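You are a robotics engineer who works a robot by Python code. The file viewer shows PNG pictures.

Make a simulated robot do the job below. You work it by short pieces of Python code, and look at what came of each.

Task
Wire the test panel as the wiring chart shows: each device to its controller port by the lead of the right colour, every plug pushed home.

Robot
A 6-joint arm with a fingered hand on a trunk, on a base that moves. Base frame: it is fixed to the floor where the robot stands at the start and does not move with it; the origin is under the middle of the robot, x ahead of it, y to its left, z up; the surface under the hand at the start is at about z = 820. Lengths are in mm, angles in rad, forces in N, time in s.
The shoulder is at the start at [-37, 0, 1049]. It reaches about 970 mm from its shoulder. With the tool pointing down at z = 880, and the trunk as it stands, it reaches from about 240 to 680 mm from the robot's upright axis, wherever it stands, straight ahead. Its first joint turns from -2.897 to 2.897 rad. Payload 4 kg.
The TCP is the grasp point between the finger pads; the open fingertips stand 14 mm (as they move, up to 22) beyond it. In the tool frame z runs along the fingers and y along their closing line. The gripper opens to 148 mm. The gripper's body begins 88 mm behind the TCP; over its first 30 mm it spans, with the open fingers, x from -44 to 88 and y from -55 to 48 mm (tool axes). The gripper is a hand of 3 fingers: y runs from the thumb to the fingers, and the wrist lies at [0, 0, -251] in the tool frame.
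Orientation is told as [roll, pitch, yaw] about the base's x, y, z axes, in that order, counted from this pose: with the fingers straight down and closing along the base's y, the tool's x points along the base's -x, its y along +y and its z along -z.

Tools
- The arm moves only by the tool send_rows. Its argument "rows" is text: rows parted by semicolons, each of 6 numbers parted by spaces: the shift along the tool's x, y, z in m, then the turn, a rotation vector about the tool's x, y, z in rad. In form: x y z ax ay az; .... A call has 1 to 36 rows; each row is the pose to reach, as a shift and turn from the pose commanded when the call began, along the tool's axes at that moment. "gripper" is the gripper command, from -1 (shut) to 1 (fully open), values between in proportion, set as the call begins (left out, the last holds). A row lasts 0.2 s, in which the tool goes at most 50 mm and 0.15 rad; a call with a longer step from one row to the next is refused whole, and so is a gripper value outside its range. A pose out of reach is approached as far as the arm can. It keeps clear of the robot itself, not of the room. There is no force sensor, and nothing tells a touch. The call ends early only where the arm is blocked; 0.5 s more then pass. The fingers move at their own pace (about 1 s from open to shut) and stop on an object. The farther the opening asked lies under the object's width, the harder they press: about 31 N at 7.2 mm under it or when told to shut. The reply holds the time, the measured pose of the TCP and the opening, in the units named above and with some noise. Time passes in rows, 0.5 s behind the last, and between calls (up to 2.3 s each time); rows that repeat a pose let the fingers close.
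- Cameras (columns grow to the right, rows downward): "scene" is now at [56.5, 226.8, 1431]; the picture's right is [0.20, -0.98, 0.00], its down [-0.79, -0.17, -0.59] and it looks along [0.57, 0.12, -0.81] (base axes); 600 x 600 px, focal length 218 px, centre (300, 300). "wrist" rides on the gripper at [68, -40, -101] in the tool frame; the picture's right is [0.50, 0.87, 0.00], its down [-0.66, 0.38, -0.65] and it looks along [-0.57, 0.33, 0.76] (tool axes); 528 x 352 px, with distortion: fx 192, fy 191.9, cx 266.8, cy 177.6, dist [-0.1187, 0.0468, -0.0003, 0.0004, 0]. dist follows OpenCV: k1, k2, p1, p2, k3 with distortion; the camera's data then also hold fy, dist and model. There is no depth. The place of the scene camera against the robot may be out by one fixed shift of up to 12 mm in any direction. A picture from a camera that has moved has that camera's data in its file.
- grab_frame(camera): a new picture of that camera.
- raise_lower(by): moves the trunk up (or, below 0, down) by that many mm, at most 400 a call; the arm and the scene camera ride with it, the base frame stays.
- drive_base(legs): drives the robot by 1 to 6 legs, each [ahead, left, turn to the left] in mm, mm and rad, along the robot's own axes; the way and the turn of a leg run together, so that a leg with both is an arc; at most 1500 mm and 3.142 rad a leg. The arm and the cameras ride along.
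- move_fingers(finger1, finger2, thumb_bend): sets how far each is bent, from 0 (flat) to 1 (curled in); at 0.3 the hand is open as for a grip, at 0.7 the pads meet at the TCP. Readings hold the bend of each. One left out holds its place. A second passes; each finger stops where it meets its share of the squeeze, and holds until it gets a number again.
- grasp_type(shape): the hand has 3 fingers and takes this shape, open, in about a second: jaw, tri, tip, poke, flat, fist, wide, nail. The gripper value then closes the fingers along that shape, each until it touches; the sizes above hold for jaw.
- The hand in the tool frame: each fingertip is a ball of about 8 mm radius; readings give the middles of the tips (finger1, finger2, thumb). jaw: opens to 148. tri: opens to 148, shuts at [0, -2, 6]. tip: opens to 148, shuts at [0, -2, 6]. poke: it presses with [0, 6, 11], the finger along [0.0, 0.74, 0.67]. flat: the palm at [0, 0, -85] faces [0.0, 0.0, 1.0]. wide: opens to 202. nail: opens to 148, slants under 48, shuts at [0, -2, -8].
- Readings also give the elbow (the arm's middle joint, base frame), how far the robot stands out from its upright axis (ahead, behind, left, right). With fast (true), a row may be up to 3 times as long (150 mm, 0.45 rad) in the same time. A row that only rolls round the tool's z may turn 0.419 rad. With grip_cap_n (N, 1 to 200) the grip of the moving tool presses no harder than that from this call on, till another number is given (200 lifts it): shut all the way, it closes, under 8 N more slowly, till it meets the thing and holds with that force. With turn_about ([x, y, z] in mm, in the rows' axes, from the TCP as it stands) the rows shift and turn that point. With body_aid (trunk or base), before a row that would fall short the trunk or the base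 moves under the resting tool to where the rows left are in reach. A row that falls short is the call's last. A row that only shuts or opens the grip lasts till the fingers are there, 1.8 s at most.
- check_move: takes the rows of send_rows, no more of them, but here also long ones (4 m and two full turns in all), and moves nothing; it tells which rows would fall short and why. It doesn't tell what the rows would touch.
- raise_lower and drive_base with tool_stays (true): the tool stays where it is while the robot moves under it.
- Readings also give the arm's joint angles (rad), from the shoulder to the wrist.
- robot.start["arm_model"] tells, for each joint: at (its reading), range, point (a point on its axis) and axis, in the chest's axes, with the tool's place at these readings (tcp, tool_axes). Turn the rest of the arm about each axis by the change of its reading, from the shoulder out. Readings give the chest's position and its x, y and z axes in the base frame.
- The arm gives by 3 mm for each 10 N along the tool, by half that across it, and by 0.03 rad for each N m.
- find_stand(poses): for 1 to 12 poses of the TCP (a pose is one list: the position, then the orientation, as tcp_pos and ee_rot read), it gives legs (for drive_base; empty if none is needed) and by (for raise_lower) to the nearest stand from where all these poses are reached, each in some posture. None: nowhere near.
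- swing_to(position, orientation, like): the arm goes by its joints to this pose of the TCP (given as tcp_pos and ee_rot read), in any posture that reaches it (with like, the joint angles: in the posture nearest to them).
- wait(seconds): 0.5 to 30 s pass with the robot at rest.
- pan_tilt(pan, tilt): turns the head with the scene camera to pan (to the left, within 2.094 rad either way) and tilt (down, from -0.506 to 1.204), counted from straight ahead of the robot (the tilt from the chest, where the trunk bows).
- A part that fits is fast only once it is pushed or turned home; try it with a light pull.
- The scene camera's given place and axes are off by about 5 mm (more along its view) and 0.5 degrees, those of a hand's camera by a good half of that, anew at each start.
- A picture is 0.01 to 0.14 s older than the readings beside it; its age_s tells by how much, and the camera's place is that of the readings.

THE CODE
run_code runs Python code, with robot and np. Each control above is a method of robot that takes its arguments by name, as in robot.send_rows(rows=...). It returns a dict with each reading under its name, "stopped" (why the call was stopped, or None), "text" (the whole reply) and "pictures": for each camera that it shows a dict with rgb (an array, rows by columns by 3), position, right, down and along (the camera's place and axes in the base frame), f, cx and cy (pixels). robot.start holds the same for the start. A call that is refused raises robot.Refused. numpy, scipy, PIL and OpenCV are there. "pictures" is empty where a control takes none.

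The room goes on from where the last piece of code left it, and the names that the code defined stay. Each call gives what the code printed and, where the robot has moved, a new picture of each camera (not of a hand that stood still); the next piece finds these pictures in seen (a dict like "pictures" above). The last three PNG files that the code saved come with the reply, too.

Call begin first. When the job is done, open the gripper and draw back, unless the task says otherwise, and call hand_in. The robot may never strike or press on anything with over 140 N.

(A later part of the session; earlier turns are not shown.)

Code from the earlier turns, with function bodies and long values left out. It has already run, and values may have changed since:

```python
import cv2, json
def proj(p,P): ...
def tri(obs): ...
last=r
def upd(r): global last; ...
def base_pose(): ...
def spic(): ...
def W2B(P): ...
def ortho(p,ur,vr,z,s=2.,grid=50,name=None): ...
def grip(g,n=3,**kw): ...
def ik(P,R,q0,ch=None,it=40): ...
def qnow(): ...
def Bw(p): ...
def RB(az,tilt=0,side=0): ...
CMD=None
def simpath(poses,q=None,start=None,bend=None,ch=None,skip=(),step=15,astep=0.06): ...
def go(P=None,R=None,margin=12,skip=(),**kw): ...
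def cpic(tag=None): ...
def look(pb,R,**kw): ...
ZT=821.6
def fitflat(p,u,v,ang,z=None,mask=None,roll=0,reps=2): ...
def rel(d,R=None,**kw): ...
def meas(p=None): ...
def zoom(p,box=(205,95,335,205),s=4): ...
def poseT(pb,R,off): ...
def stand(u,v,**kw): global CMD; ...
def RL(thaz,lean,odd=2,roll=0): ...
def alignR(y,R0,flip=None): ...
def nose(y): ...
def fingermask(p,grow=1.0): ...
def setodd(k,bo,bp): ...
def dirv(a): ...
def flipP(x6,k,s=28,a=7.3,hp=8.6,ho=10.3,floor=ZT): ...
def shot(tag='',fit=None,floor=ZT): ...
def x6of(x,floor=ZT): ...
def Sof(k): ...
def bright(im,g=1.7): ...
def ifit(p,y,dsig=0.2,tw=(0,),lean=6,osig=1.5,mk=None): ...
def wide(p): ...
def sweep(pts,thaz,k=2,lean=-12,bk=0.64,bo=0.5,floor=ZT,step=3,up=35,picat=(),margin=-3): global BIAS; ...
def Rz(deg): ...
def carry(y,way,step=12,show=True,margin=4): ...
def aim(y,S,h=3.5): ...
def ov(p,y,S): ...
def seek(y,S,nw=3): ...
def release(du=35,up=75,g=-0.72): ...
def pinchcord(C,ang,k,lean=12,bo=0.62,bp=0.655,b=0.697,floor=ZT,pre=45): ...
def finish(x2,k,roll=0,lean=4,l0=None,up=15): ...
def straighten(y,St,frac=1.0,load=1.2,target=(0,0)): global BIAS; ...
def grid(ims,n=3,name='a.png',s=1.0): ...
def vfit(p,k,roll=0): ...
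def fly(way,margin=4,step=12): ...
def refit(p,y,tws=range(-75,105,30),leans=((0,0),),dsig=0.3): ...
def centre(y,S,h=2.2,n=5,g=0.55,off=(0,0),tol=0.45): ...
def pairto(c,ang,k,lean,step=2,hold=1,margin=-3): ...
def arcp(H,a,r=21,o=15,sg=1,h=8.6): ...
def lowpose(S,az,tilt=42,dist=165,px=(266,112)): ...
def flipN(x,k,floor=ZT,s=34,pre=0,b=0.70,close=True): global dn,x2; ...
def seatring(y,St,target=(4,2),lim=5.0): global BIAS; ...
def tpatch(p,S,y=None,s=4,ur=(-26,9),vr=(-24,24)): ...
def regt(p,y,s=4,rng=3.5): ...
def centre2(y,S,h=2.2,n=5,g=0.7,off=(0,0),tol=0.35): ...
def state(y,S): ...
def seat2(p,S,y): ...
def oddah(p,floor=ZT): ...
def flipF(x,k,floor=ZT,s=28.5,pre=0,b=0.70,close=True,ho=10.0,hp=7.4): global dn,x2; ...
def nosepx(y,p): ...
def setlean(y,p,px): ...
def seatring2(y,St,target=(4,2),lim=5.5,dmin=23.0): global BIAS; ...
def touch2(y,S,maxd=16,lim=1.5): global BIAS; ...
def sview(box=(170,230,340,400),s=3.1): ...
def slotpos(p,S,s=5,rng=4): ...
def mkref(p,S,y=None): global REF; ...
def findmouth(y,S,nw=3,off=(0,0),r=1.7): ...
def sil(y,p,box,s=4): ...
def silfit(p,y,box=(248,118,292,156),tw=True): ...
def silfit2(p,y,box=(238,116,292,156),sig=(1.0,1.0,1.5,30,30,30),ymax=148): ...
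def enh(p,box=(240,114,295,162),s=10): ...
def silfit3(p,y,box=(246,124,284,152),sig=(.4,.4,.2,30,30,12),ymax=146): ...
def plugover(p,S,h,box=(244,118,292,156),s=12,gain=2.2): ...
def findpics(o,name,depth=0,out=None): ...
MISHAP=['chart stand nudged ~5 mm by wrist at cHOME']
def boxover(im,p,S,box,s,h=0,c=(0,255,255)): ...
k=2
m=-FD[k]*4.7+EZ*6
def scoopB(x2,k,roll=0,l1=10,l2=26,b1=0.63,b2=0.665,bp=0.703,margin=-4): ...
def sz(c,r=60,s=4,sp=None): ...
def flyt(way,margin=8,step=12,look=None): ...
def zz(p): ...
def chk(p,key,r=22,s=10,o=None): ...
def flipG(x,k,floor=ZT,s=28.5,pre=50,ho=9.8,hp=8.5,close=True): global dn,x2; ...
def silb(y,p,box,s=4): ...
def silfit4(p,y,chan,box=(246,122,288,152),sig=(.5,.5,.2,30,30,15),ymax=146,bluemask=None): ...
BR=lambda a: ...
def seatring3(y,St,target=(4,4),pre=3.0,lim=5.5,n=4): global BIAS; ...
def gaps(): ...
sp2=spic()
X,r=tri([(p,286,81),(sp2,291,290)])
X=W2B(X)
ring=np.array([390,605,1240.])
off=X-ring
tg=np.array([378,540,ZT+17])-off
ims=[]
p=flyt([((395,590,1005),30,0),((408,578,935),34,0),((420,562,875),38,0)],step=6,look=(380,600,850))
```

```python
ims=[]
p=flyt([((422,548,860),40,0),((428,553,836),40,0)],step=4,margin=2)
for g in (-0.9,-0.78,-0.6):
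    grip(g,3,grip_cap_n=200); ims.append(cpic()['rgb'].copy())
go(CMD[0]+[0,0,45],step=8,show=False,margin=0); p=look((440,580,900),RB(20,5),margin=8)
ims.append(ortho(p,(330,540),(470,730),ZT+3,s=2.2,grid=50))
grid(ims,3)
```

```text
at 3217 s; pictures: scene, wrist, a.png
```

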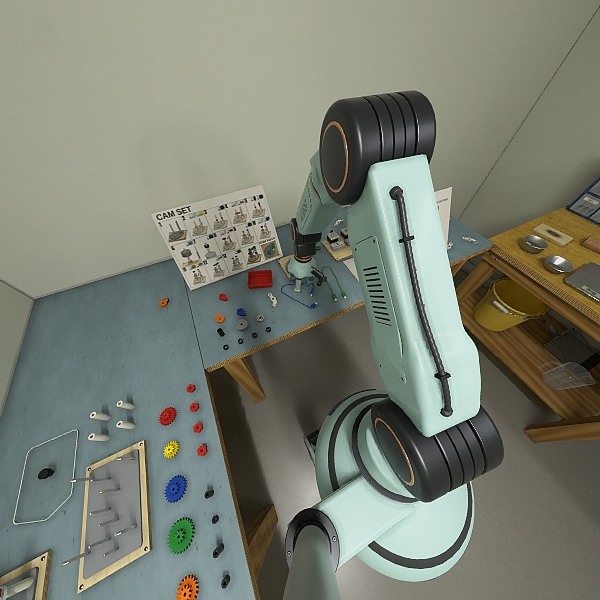

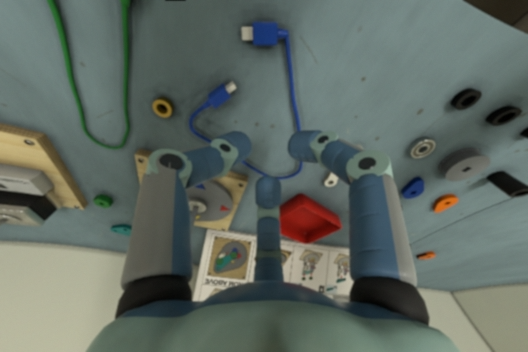

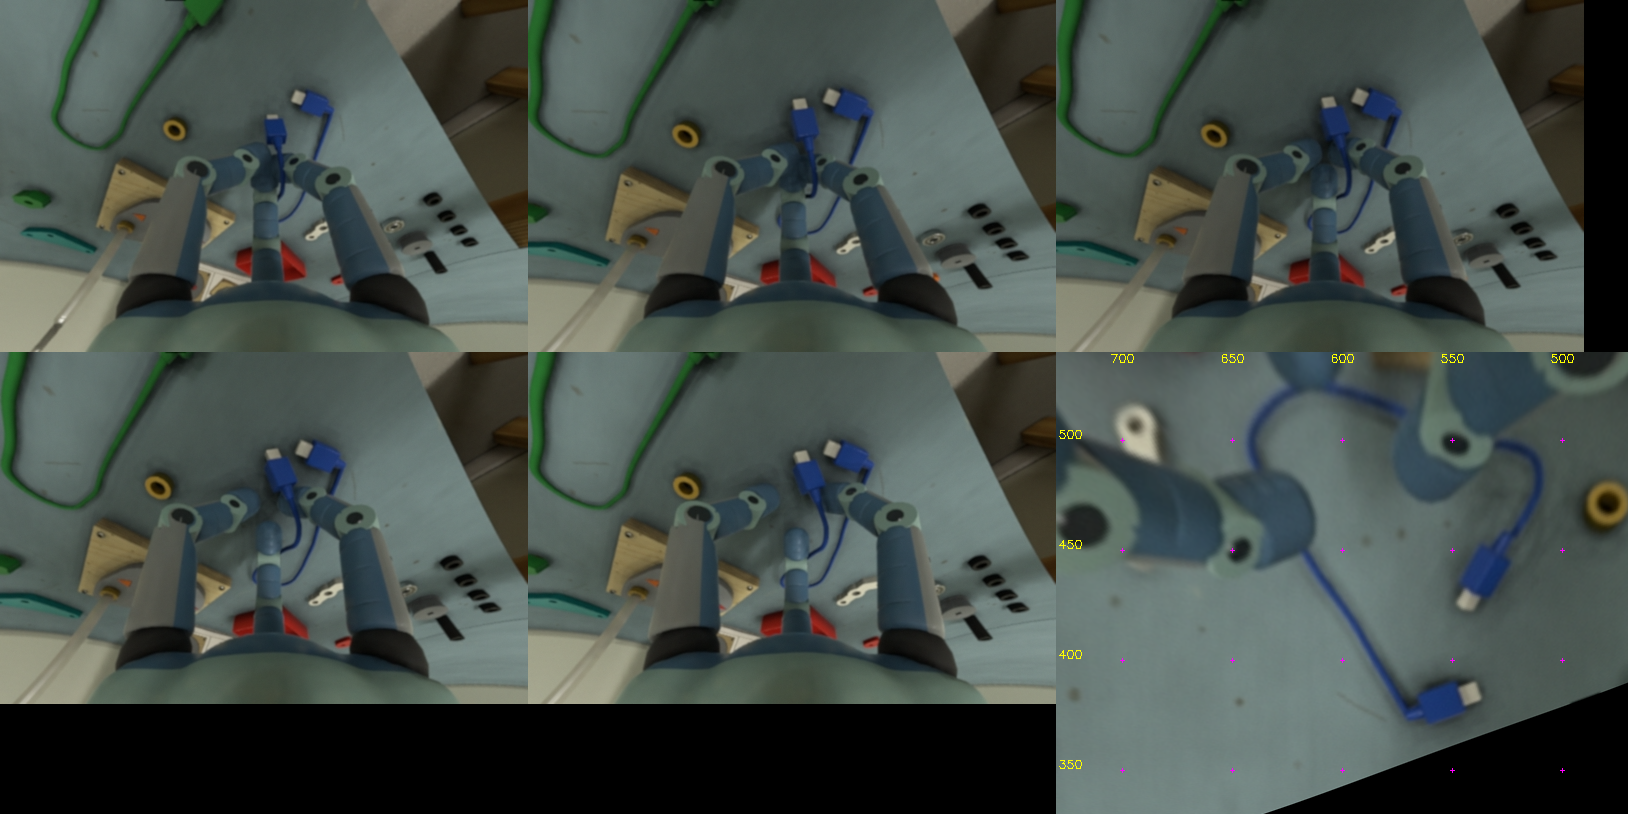

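```python
MISHAP.append('blue plug rode out of the grip once; lead lowered and set down again (dropped ~4 cm)')
ims=[]
grip(-0.65,3)
p=look((440,520,920),RB(-40,3),margin=8)
p=look((432,510,885),RB(-88,6),margin=8); wide(p)
ims.append(ortho(p,(400,510),(480,590),ZT+3,s=5,grid=20))
x,e,im=fitflat(p,431,540,150,mask=fingermask(p),reps=4); print(x,e); ims.append(cv2.resize(im[:,:im.shape[1]//2],(450,400)))
P,R,bo,lean=flipP(x6of(x,ZT),k,28.5,6.0,8.5,9.8,ZT)
c=np.array([*x[:2],ZT+25])-dirv(x[2])*28
s=simpath([(P+[0,0,40],R),(P,R),(poseT(c,RL(x[2],28,k),m),RL(x[2],28,k)),(poseT(c+[0,0,40],RL(x[2],0,k),m),RL(x[2],0,k))],skip=('table',)); print(s)
grid(ims,3)
```

```text
[431.1 532.9 139.4] 10.18113223112579
{'ok': np.True_, 'why': '', 'q': array([0.2, 0.8, 0. , 1.7, 0. , 0.7, 0.5]), 'clear': (-8.0, 'camstand', 'palm'), 'jm': np.float64(0.68), 'dq': np.float64(0.09)}
at 3223 s; pictures: scene, wrist, a.png
```

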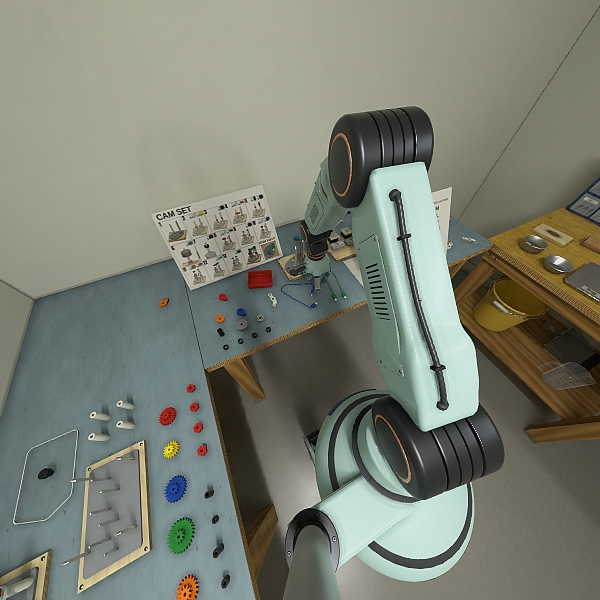

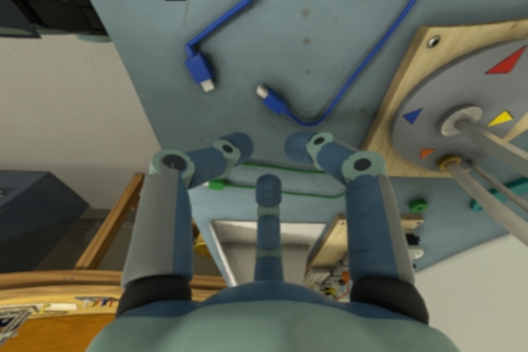

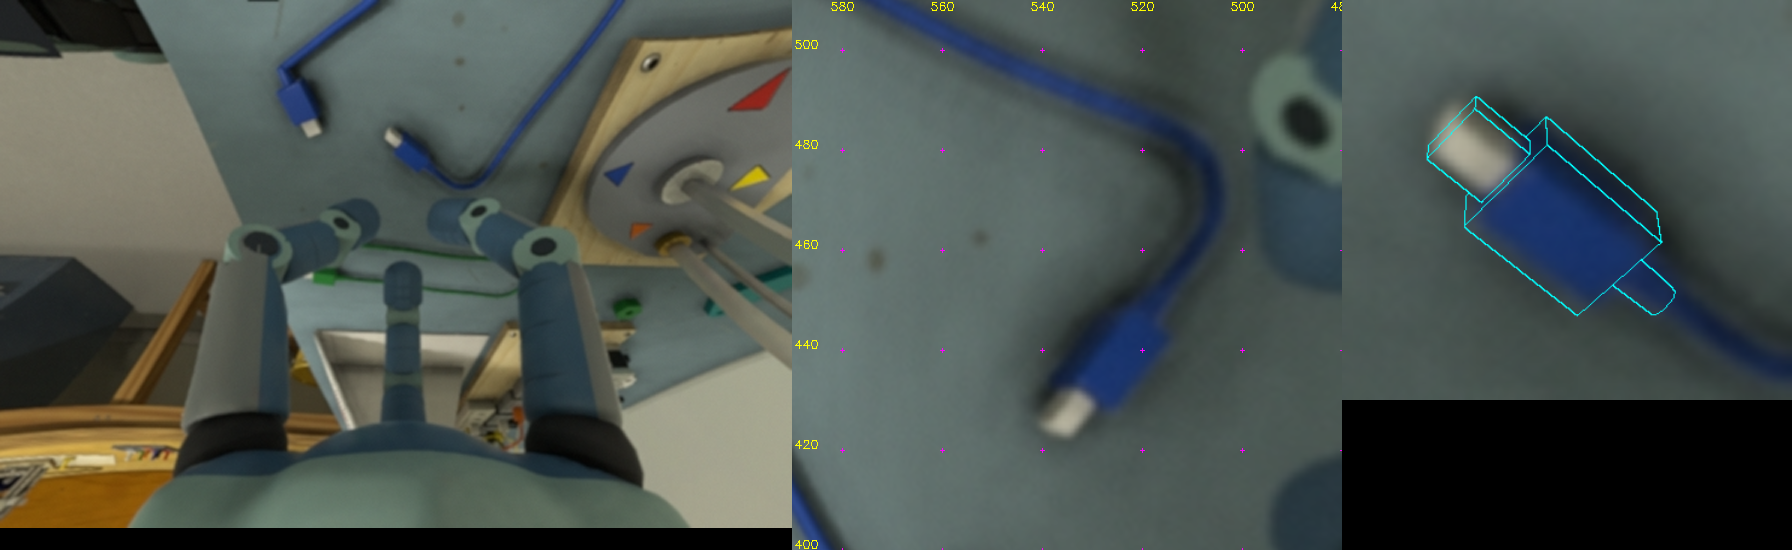

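```python
ims=[]
p=look((420,570,915),RB(-30,3),margin=8)
p=look((405,575,885),RB(20,6),margin=8)
x,e,im=fitflat(p,384,546,287,mask=fingermask(p),reps=4); print(x,e)
H=(np.array([*x[:2],0])-dirv(x[2])*26)[:2]; print(H)
ims.append(ortho(p,(330,440),(510,620),ZT+3,s=4,grid=20))
if e<8:
    sweep([arcp(H,a,r=20,o=o_,sg=-1) for a,o_ in [(x[2]+3,20),(x[2],15),(272,15),(257,15),(242,15),(229,15),(219,15)]],275,k=2,picat=(6,))
    p=look((385,575,885),RB(-20,6),margin=8)
    ims.append(ortho(p,(320,430),(510,620),ZT+3,s=4,grid=20))
grid(ims,4)
```

```text
[383.  545.8 289.9] 5.543796017636571
[374.2 570.2]
tip [400.  559.6   9.4]
tip [367.7 545.2   8.3]
at 3240 s; pictures: scene, wrist, a.png
```

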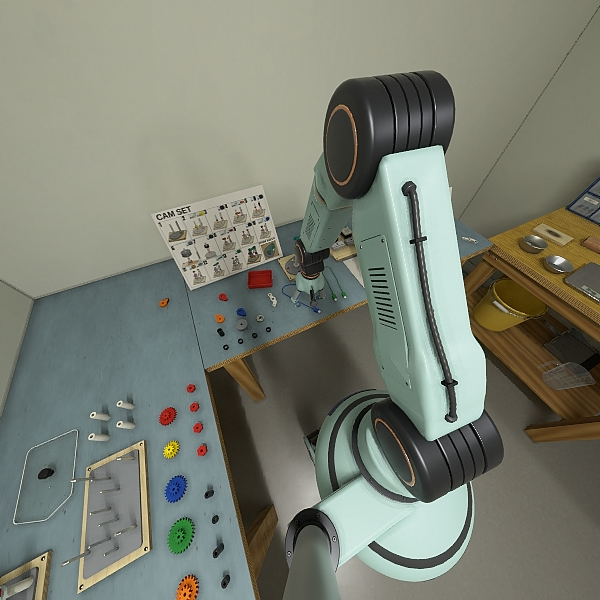

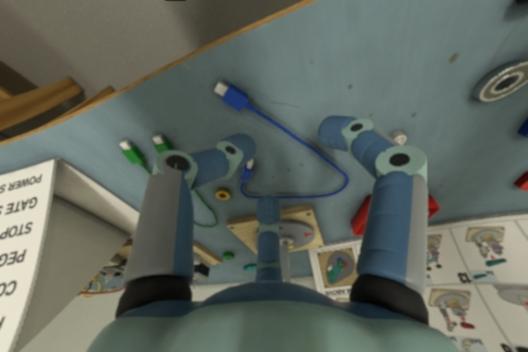

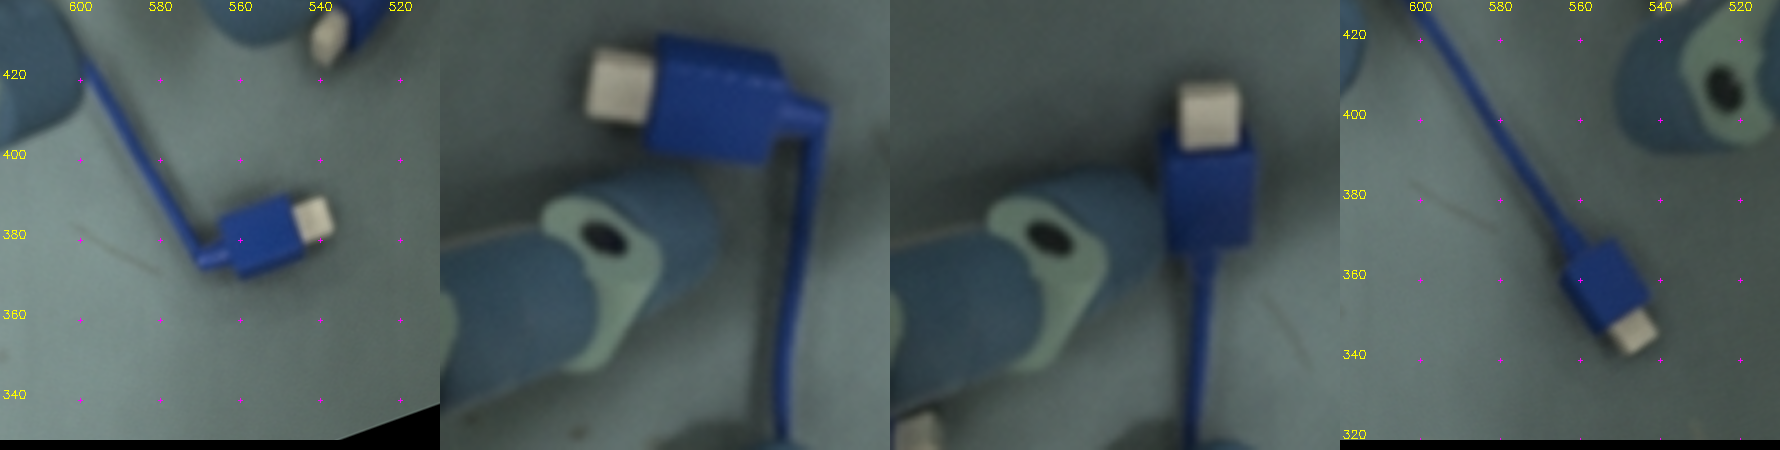

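```python
ims=[]
x,e,im=fitflat(p,350,549,214,mask=fingermask(p),reps=4); print(x,e)
P,R,bo,lean=flipP(x6of(x,ZT),k,28.5,6.0,8.5,9.8,ZT)
c=np.array([*x[:2],ZT+25])-dirv(x[2])*28
s=simpath([(P+[0,0,40],R),(P,R),(poseT(c,RL(x[2],28,k),m),RL(x[2],28,k)),(poseT(c+[0,0,40],RL(x[2],0,k),m),RL(x[2],0,k))],skip=('table',)); print(s)
assert s['ok'] and e<8
x2=flipG(x,k,pre=45)
grid(ims,3)
```

```text
[349.8 549.5 213.5] 3.9947577530630785
{'ok': np.True_, 'why': '', 'q': array([ 0.2,  0.6,  0. ,  2. ,  0. ,  0.5, -0.8]), 'clear': (59.7, 'camstand', 'link'), 'jm': np.float64(0.56), 'dq': np.float64(0.09)}
fit [349.9 549.4 214.3] 3.9
s [ 9.2  8.4 12.7] [0.66, 0.66, 0.56] [349.4 549.7 825.9 214.1   9.4   5.2]
[ 8.8  1.2 12.7]
68 gap 19.4 [ 9.3  9.1 10.9] [0.69, 0.68, 0.55] [348.8 549.  825.9 209.6  15.9   4.4]
70 gap 17.8 [ 9.7  9.  10.8] [0.69, 0.69, 0.57] [349.1 549.5 826.  210.6  16.4   3.8]
at 3250 s; pictures: scene, wrist, a.png
```

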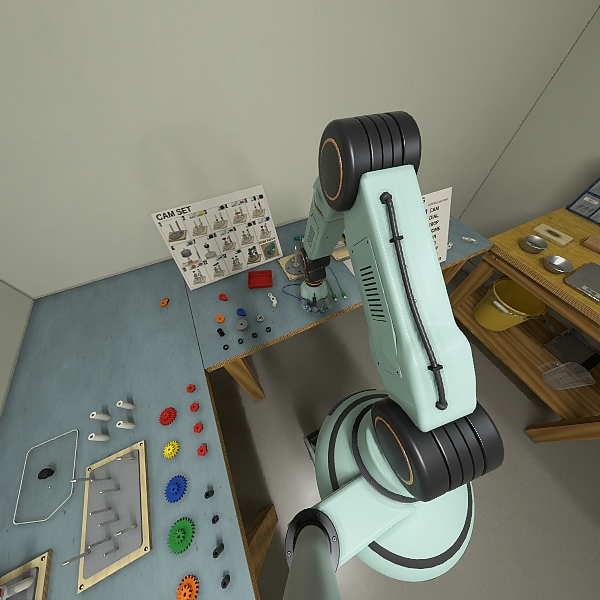

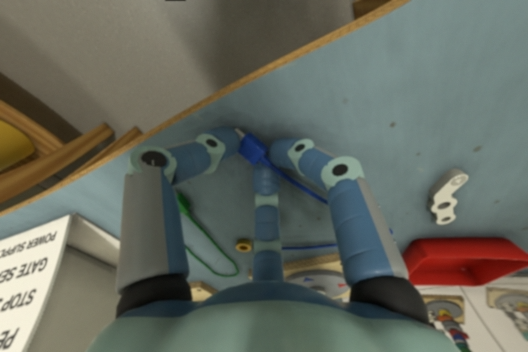

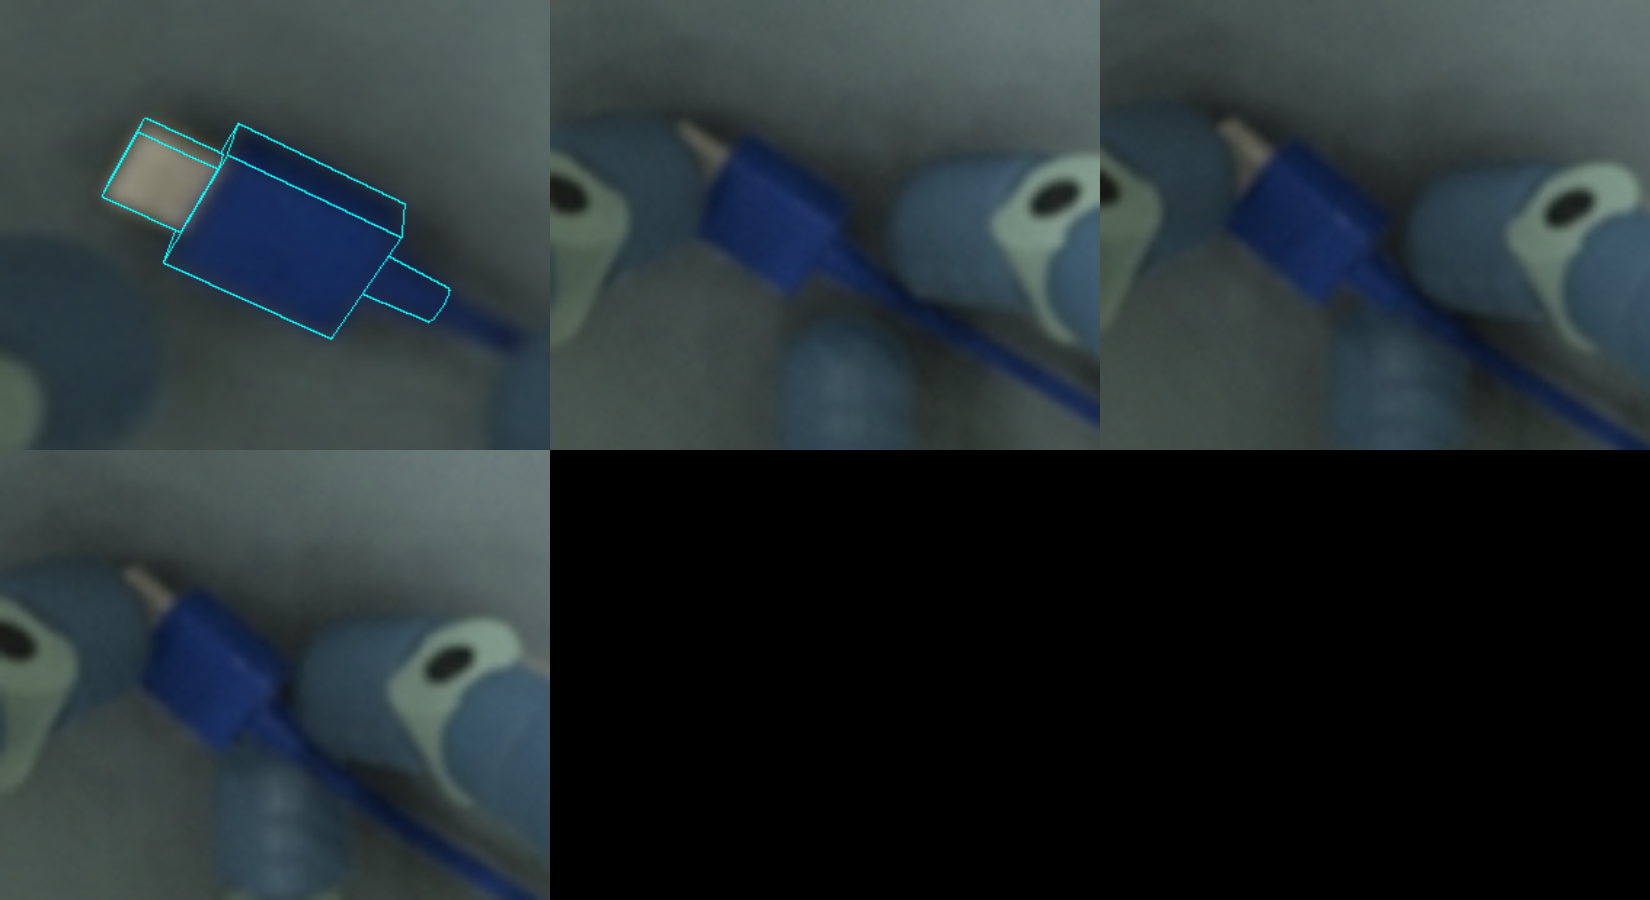

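```python
ims=[]
scoopB(x2,k,roll=0,bp=0.703)
grid(ims,2)
```

```text
pair 0.703 13.7
10 gap 13.7 [10.   9.7 16.1] [0.7, 0.7, 0.58] 
26 [15.7 15.5 30.9] [0.7, 0.7, 0.58] 
a gap 13.7 [20.4 20.3 32.4] [0.7, 0.7, 0.63] 
a2 gap 13.7 [27.6 27.5 35.9] [0.7, 0.7, 0.66]
at 3258 s; pictures: scene, wrist, a.png
```

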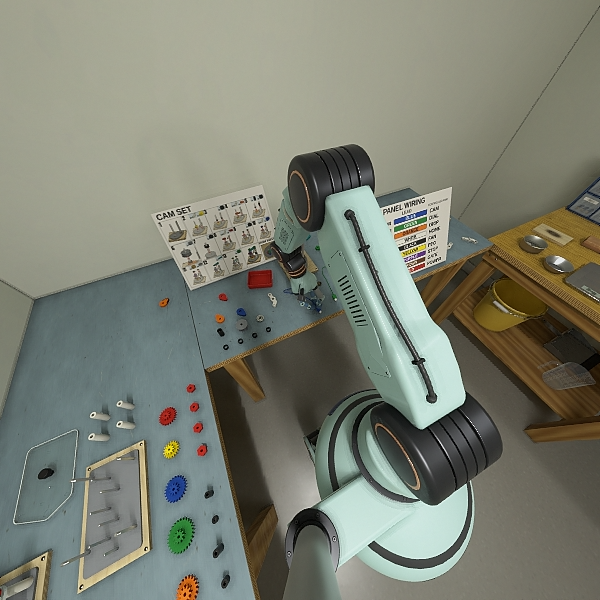

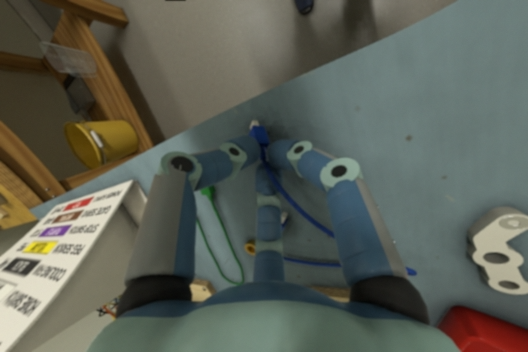

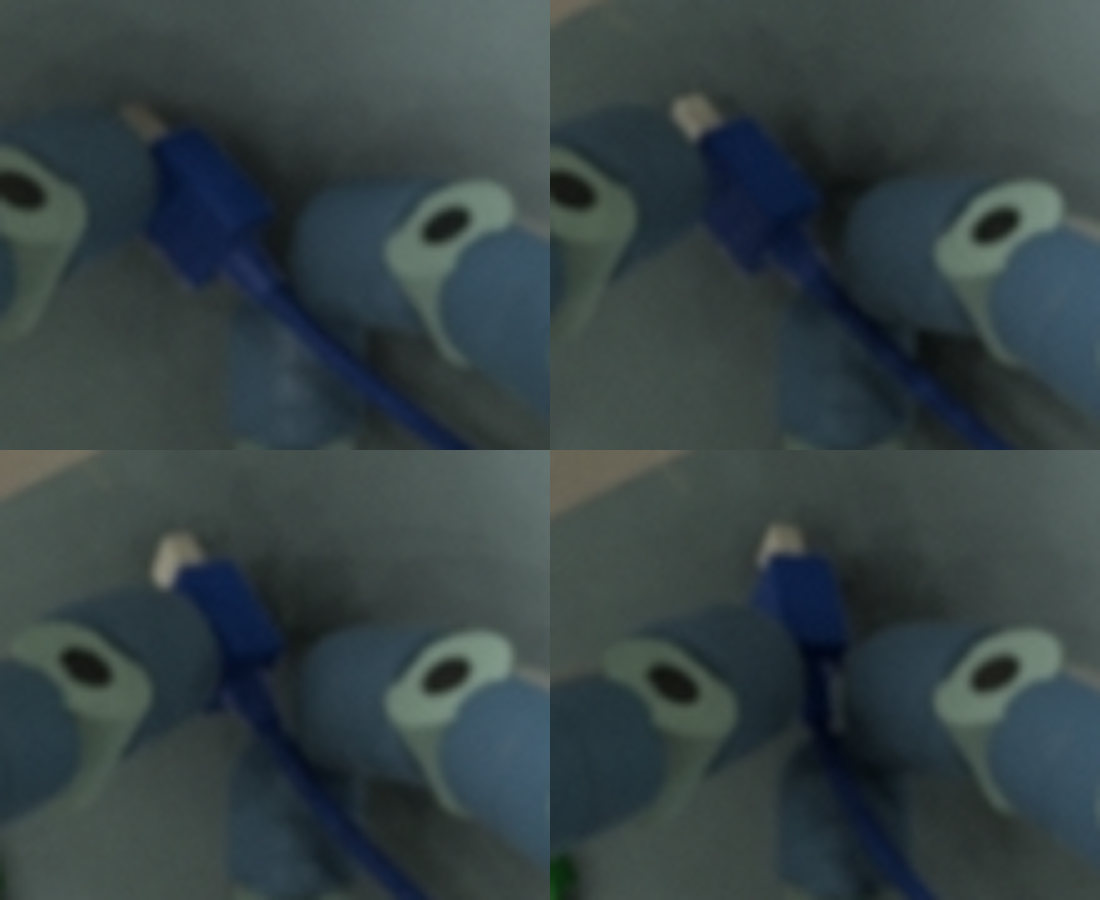

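```python
ims=[]
rel([0,0,6],step=2,show=False); setodd(k,0.68,None); shot('68')
y,p=finish(x2,k,roll=0,lean=0,up=10); print(gaps())
grid(ims,4,s=0.85)
```

```text
68 [33.1 33.2 40.5] [0.7, 0.7, 0.67] 
c [32.3 31.9 38.2] [0.69, 0.68, 0.7] 
held [55.1 56.  54.8] [0.69, 0.69, 0.69] 
(np.float64(3.9), [-1.4, -1.0, 27.1, 13.0, -7.4, 10.2])
(np.float64(3.9), [-1.5, -1.2, 27.4, 12.4, -6.6, 9.1])
(np.float64(3.9), [-1.6, -0.6, 28.2, 11.8, -7.4, 10.6])
(np.float64(3.9), [-1.3, -1.0, 27.9, 11.6, -6.7, 9.6])
(array([355.4, 560.5, 843.1]), 'lean u,v', array([-13.3,   6.4]), 'yaw', np.float64(-67.1))
(array([16.3, 17.9, 17.1]), [0.69, 0.69, 0.69])
at 3266 s; pictures: scene, wrist, a.png
```

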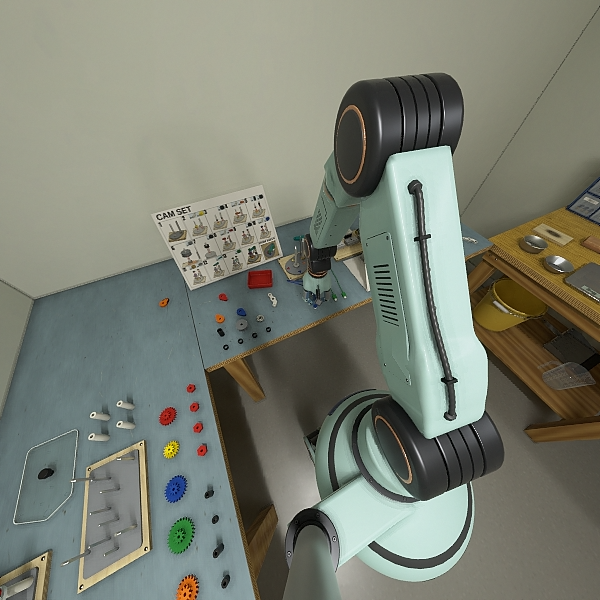

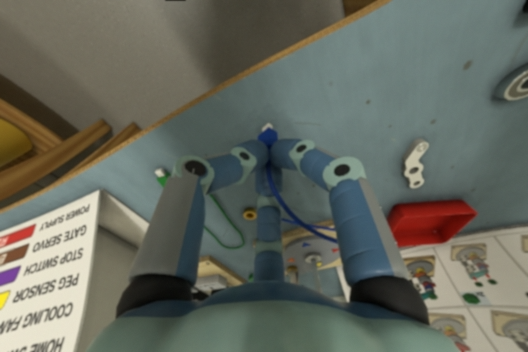

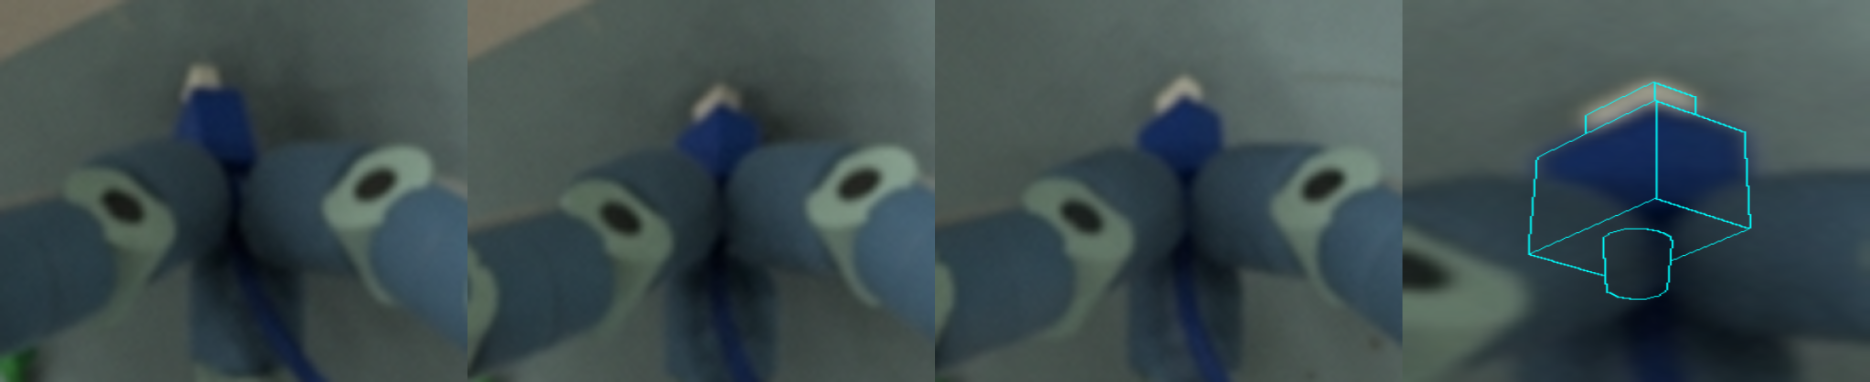

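```python
ims=[]
for w in [((378,565,920),-22,0),((400,565,1000),-10,0),((412,555,1080),5,0),((415,540,1160),20,0),((415,530,1240),35,0)]:
    p=flyt([w],step=9); print(gaps())
    if gaps()[0].min()<13.5 or gaps()[0].max()>20: break
sp2=spic(); grid(ims,3)
```

```text
(array([15.9, 17.9, 17.1]), [0.69, 0.69, 0.69])
(array([15.9, 16.2, 15.9]), [0.69, 0.69, 0.69])
(array([15.9, 16.2, 15.9]), [0.69, 0.69, 0.69])
(array([15.9, 17.2, 17. ]), [0.69, 0.69, 0.69])
(array([15.9, 16.1, 16.3]), [0.69, 0.69, 0.69])
at 3278 s; pictures: scene, wrist, a.png
```

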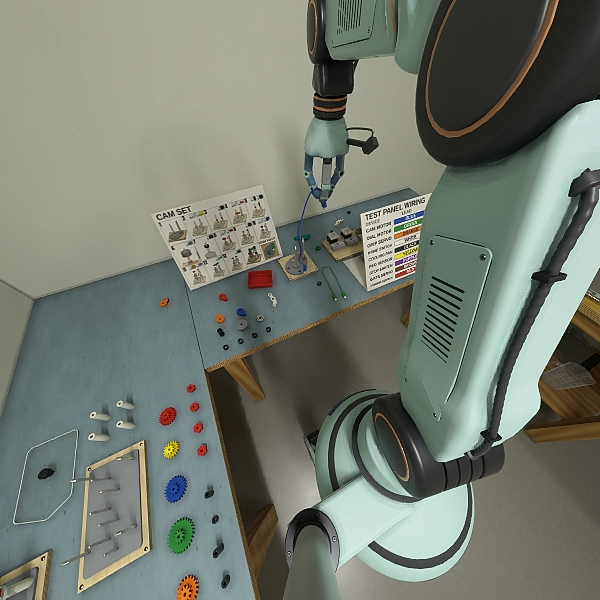

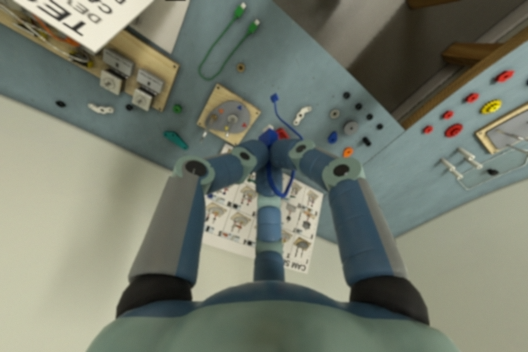

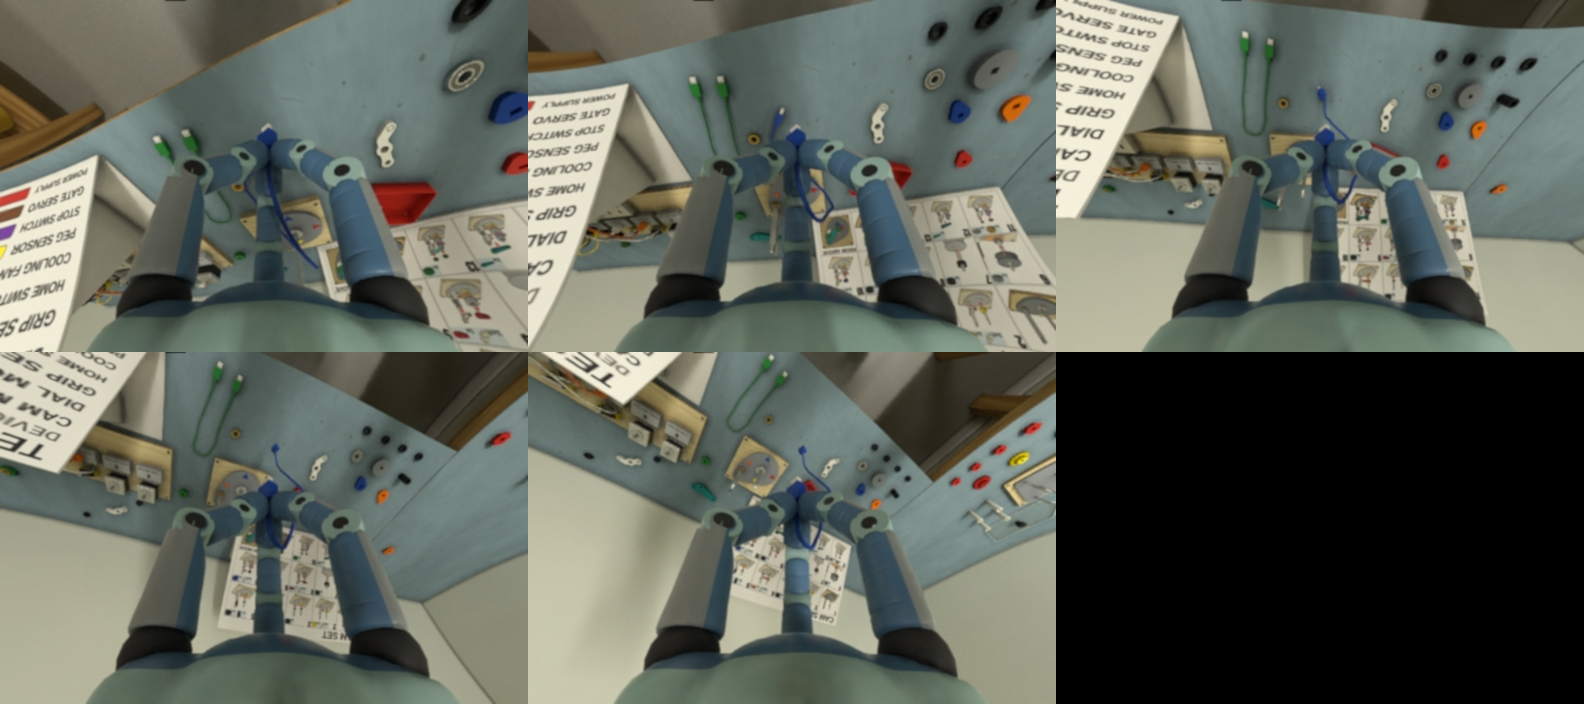

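```python
X,r=tri([(p,274,98),(sp2,298,258)]); print(W2B(X),r)
ims=[]
p=flyt([((420,400,1280),35,0)],step=10); print(gaps())
stand(-60,400,tool_stays=True); print(W2B(meas()[0]),gaps())
p=cpic(); ims.append(p['rgb'].copy()); ims.append(spic()['rgb'].copy()); grid(ims,3)
```

```text
[ 444.2  564.6 1034.7] [[1.8, 10.5], [4.7, 2.2]]
(array([15.9, 16.1, 16.3]), [0.69, 0.69, 0.69])
stand [-65.6 406.2   0.2] None []
[ 421.8  399.7 1285.9] (array([15.5, 15.5, 15.2]), [0.69, 0.69, 0.69])
at 3287 s; pictures: scene, wrist, a.png
```

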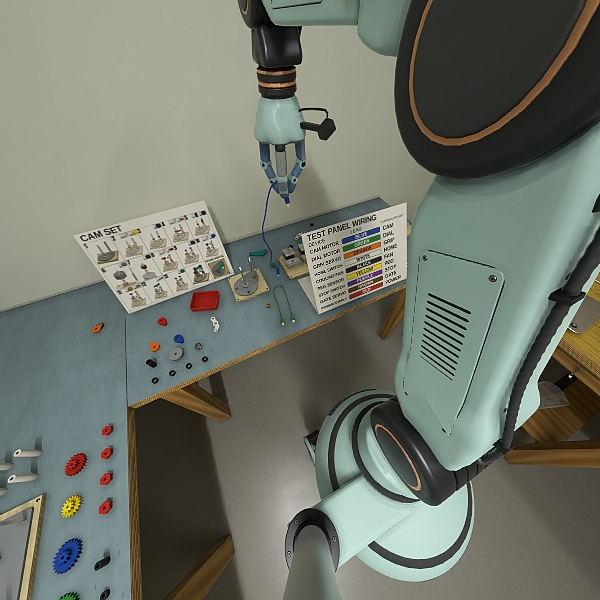

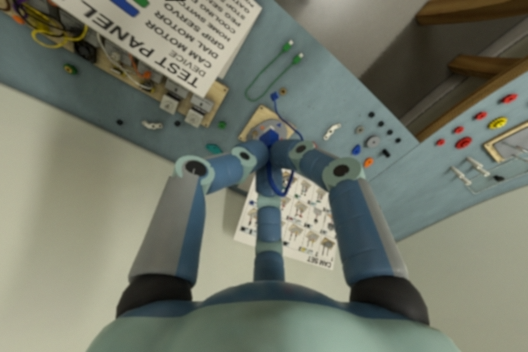

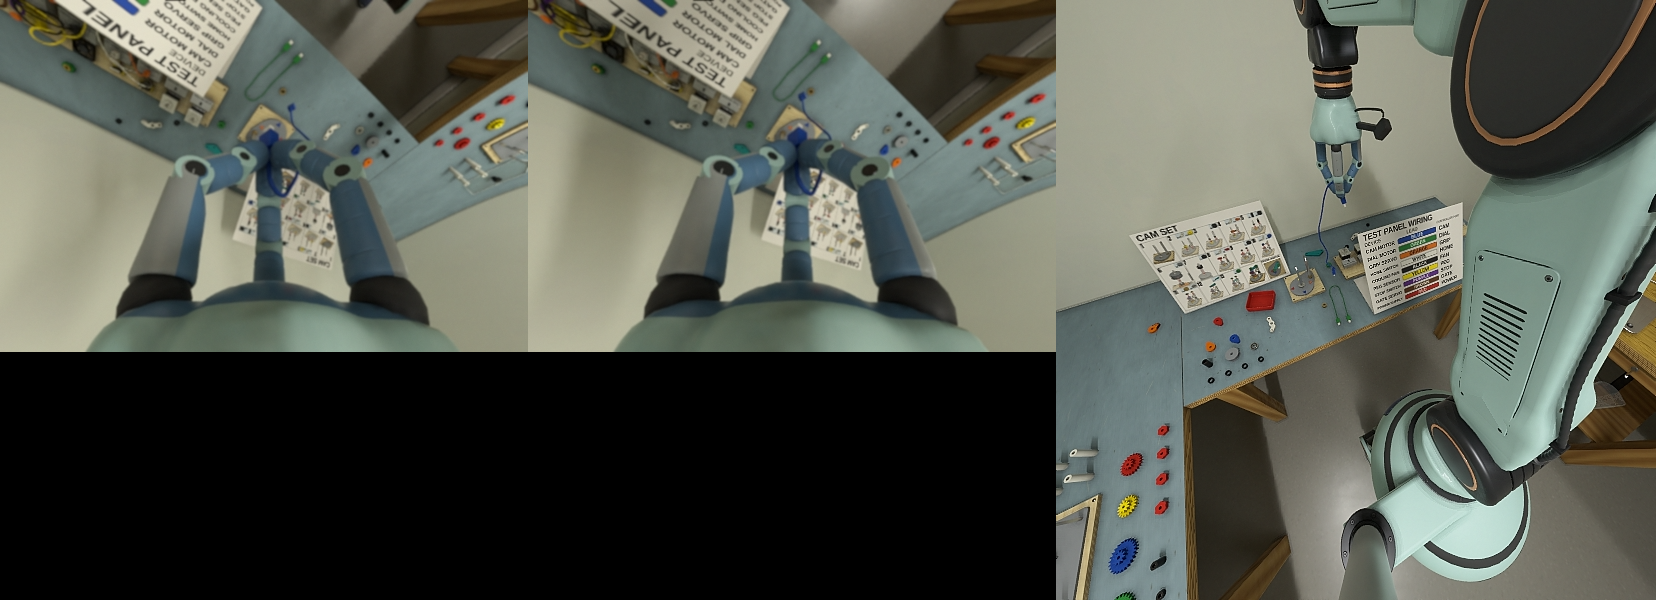

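```python
ims=[]
stand(162,400); print(W2B(meas()[0]),gaps()); ims.append(cpic()['rgb'].copy())
p=flyt([((750,385,1260),35,6)],step=10); print(gaps())
stand(162,110); print(W2B(meas()[0]),gaps())
upd(robot.wait(seconds=2))
p=cpic(); sp2=spic(); ims.append(p['rgb'].copy()); grid(ims,3)
```

```text
stand [166.  401.1   0.2] None []
[ 651.8  395.1 1285.5] (array([16.3, 16.5, 15.7]), [0.69, 0.69, 0.69])
(array([16.2, 16.5, 14.7]), [0.69, 0.69, 0.69])
stand [162.3 108.8   0.2] None []
[ 745.1   97.9 1265.9] (array([16.2, 16.5, 14.7]), [0.69, 0.69, 0.69])
at 3299 s; pictures: scene, wrist, a.png
```

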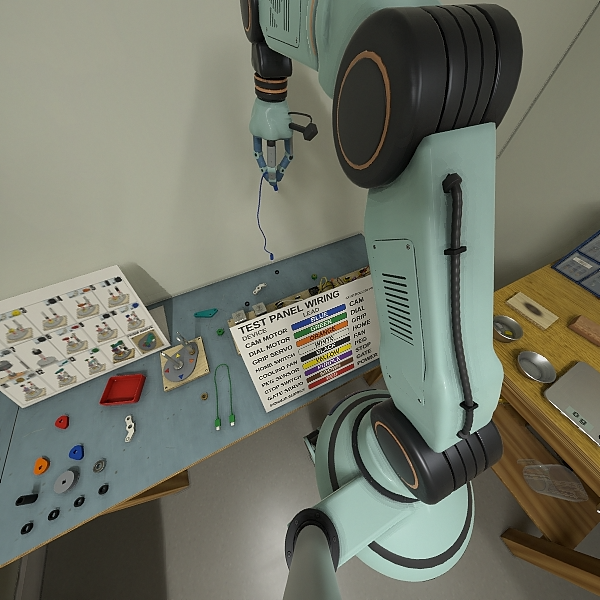

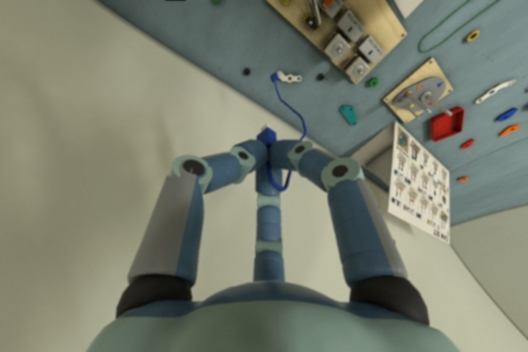

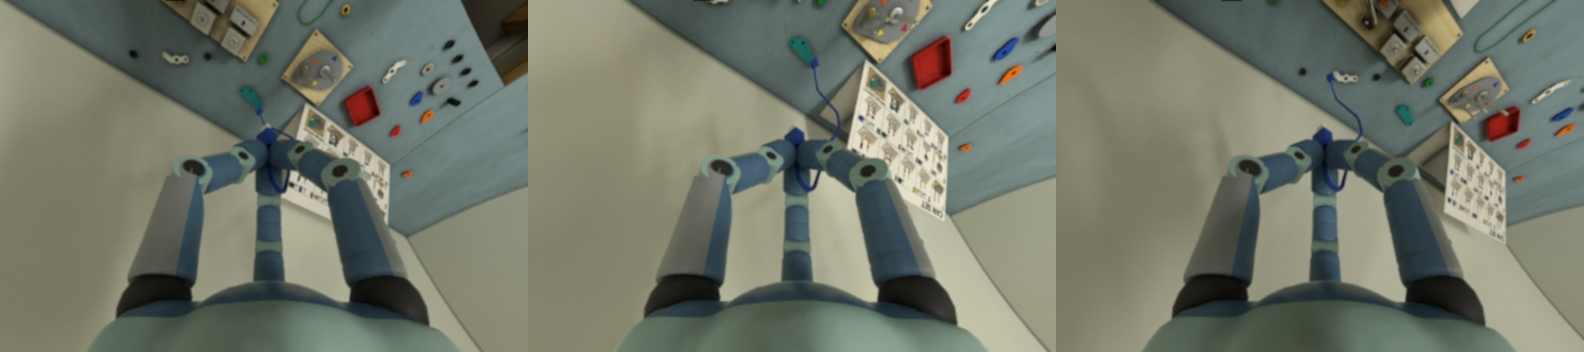

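```python
ims=[]
y,im=ifit(p,y,lean=12,dsig=1.0,tw=(0,-15,15)); ims.append(cv2.resize(im[:,:im.shape[1]//2],(450,450)))
S=Sof('cCAM')
for fl in (False,True):
    R=alignR(y,CMD[1],flip=fl); P=Bw(S+[0,0,-8])-R@nose(y); q,e=ik(P,R,qnow()); 
    s=simpath([(Bw([680,90,1000]),R),(P+Bw([15,0,50]),R),(P,R)],skip=('ctrl','devs','board')); print(fl,s)
ims.append(bright(zoom(p,(245,50,315,120),7),1.4)); ims.append(zoom(sp2,(245,225,295,275),9))
grid(ims,3)
```

```text
fit [-1.2 -1.  27.  10.7 -9.3 13.8] 4.7 [ 743.3   91.9 1226. ] lean u,v [-4.7 -6.9] yaw -9.3
Traceback (most recent call last):
  File "code515", line 5, in <module>
    R=alignR(y,CMD[1],flip=fl); P=Bw(S+[0,0,-8])-R@nose(y); q,e=ik(P,R,qnow());
               ~~~^^^
TypeError: 'NoneType' object is not subscriptable
at 3299 s; pictures: none, as the robot has not moved
```

```python
R0=base_pose()[1]
for fl in (False,True):
    R=alignR(y,R0,flip=fl); P=Bw(S+[0,0,-8])-R@nose(y)
    way=[(Bw([700,90,1050]),RB(-60,0))] if fl else []
    s=simpath(way+[(Bw([680,90,1000]),R),(P+Bw([15,0,50]),R),(P,R)],skip=('ctrl','devs','board')); print(fl,s)
ims.append(bright(zoom(p,(245,50,315,120),7),1.4)); ims.append(zoom(sp2,(245,225,295,275),9))
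grid(ims,3)
```

```text
False {'ok': np.True_, 'why': '', 'q': array([ 0.2,  0.6,  0. ,  2.2,  0.9,  0.3, -2.9]), 'clear': (1.4, 'chart', 'link'), 'jm': np.float64(0.14), 'dq': np.float64(0.33)}
True {'ok': np.True_, 'why': '', 'q': array([-0.1,  0.6,  0. ,  2. , -0.3,  0.6,  1.7]), 'clear': (50.4, 'sw1', 'finger'), 'jm': np.float64(0.59), 'dq': np.float64(0.27)}
at 3299 s; pictures: a.png
```

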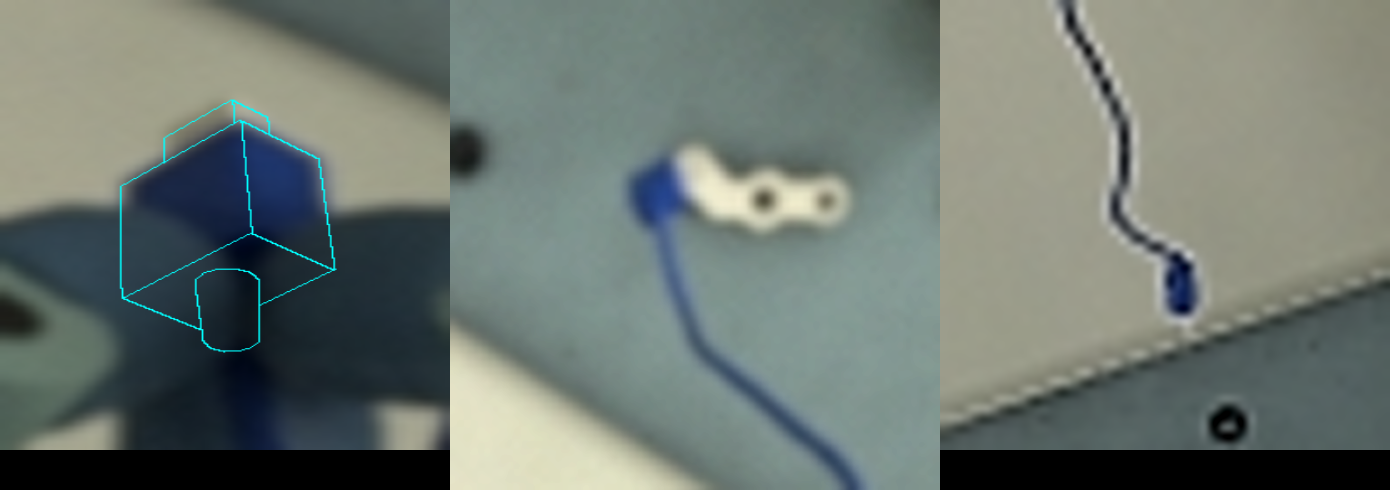

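```python
ims=[]
p=flyt([((750,110,1200),-25,0),((755,130,1160),-85,0),((765,150,1130),-137,0)],step=10); print(gaps())
upd(robot.wait(seconds=4)); p=cpic(); sp2=spic(); ims=[p['rgb'].copy(),bright(zoom(p,(240,50,320,130),6),1.4)]; sz((745,110,900),r=40,s=6,sp=sp2)
print(proj(sp2,Bw(np.array([745,110,900.]))).astype(int)-40); grid(ims,3)
```

```text
t 3302.3 tcp [712.9, 245.0, 1204.4] rot [-0.058, -0.056, -0.761] w 2.8 q [-0.033, 0.538, 0.0, 1.065, -0.082, 1.484, -0.579] stop None
  err [-2.2 -4.7 -1.6] [-80.6  -0.2   7.3]
[]
Traceback (most recent call last):
  File "code517", line 2, in <module>
    p=flyt([((750,110,1200),-25,0),((755,130,1160),-85,0),((765,150,1130),-137,0)],step=10); print(gaps())
  File "code466", line 6, in flyt
    R=RB(az,t); go(poseT(np.array(c,float),R,[0,0,6]),R,step=step,astep=0.08,hold=1,show=False,margin=margin); p=cpic(); ims.append(p['rgb'].copy())
                ~~^^^^^^^^^^^^^^^^^^^^^^^^^^^^^^^^^^^^^^^^^^^^^^^^^^^^^^^^^^^^^^^^^^^^^^^^^^^^^^^^^^^^^^^^^^^
  File "code23", line 18, in go
    return move(P,R,**kw)
  File "code14", line 15, in move
    CMD=None; st(); print('  err',e,er*1000); print(extra); raise RuntimeError('move short/stopped')
                                                            ^^^^^^^^^^^^^^^^^^^^^^^^^^^^^^^^^^^^^^^^
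RuntimeError: move short/stopped
at 3302 s; pictures: scene, wrist
```

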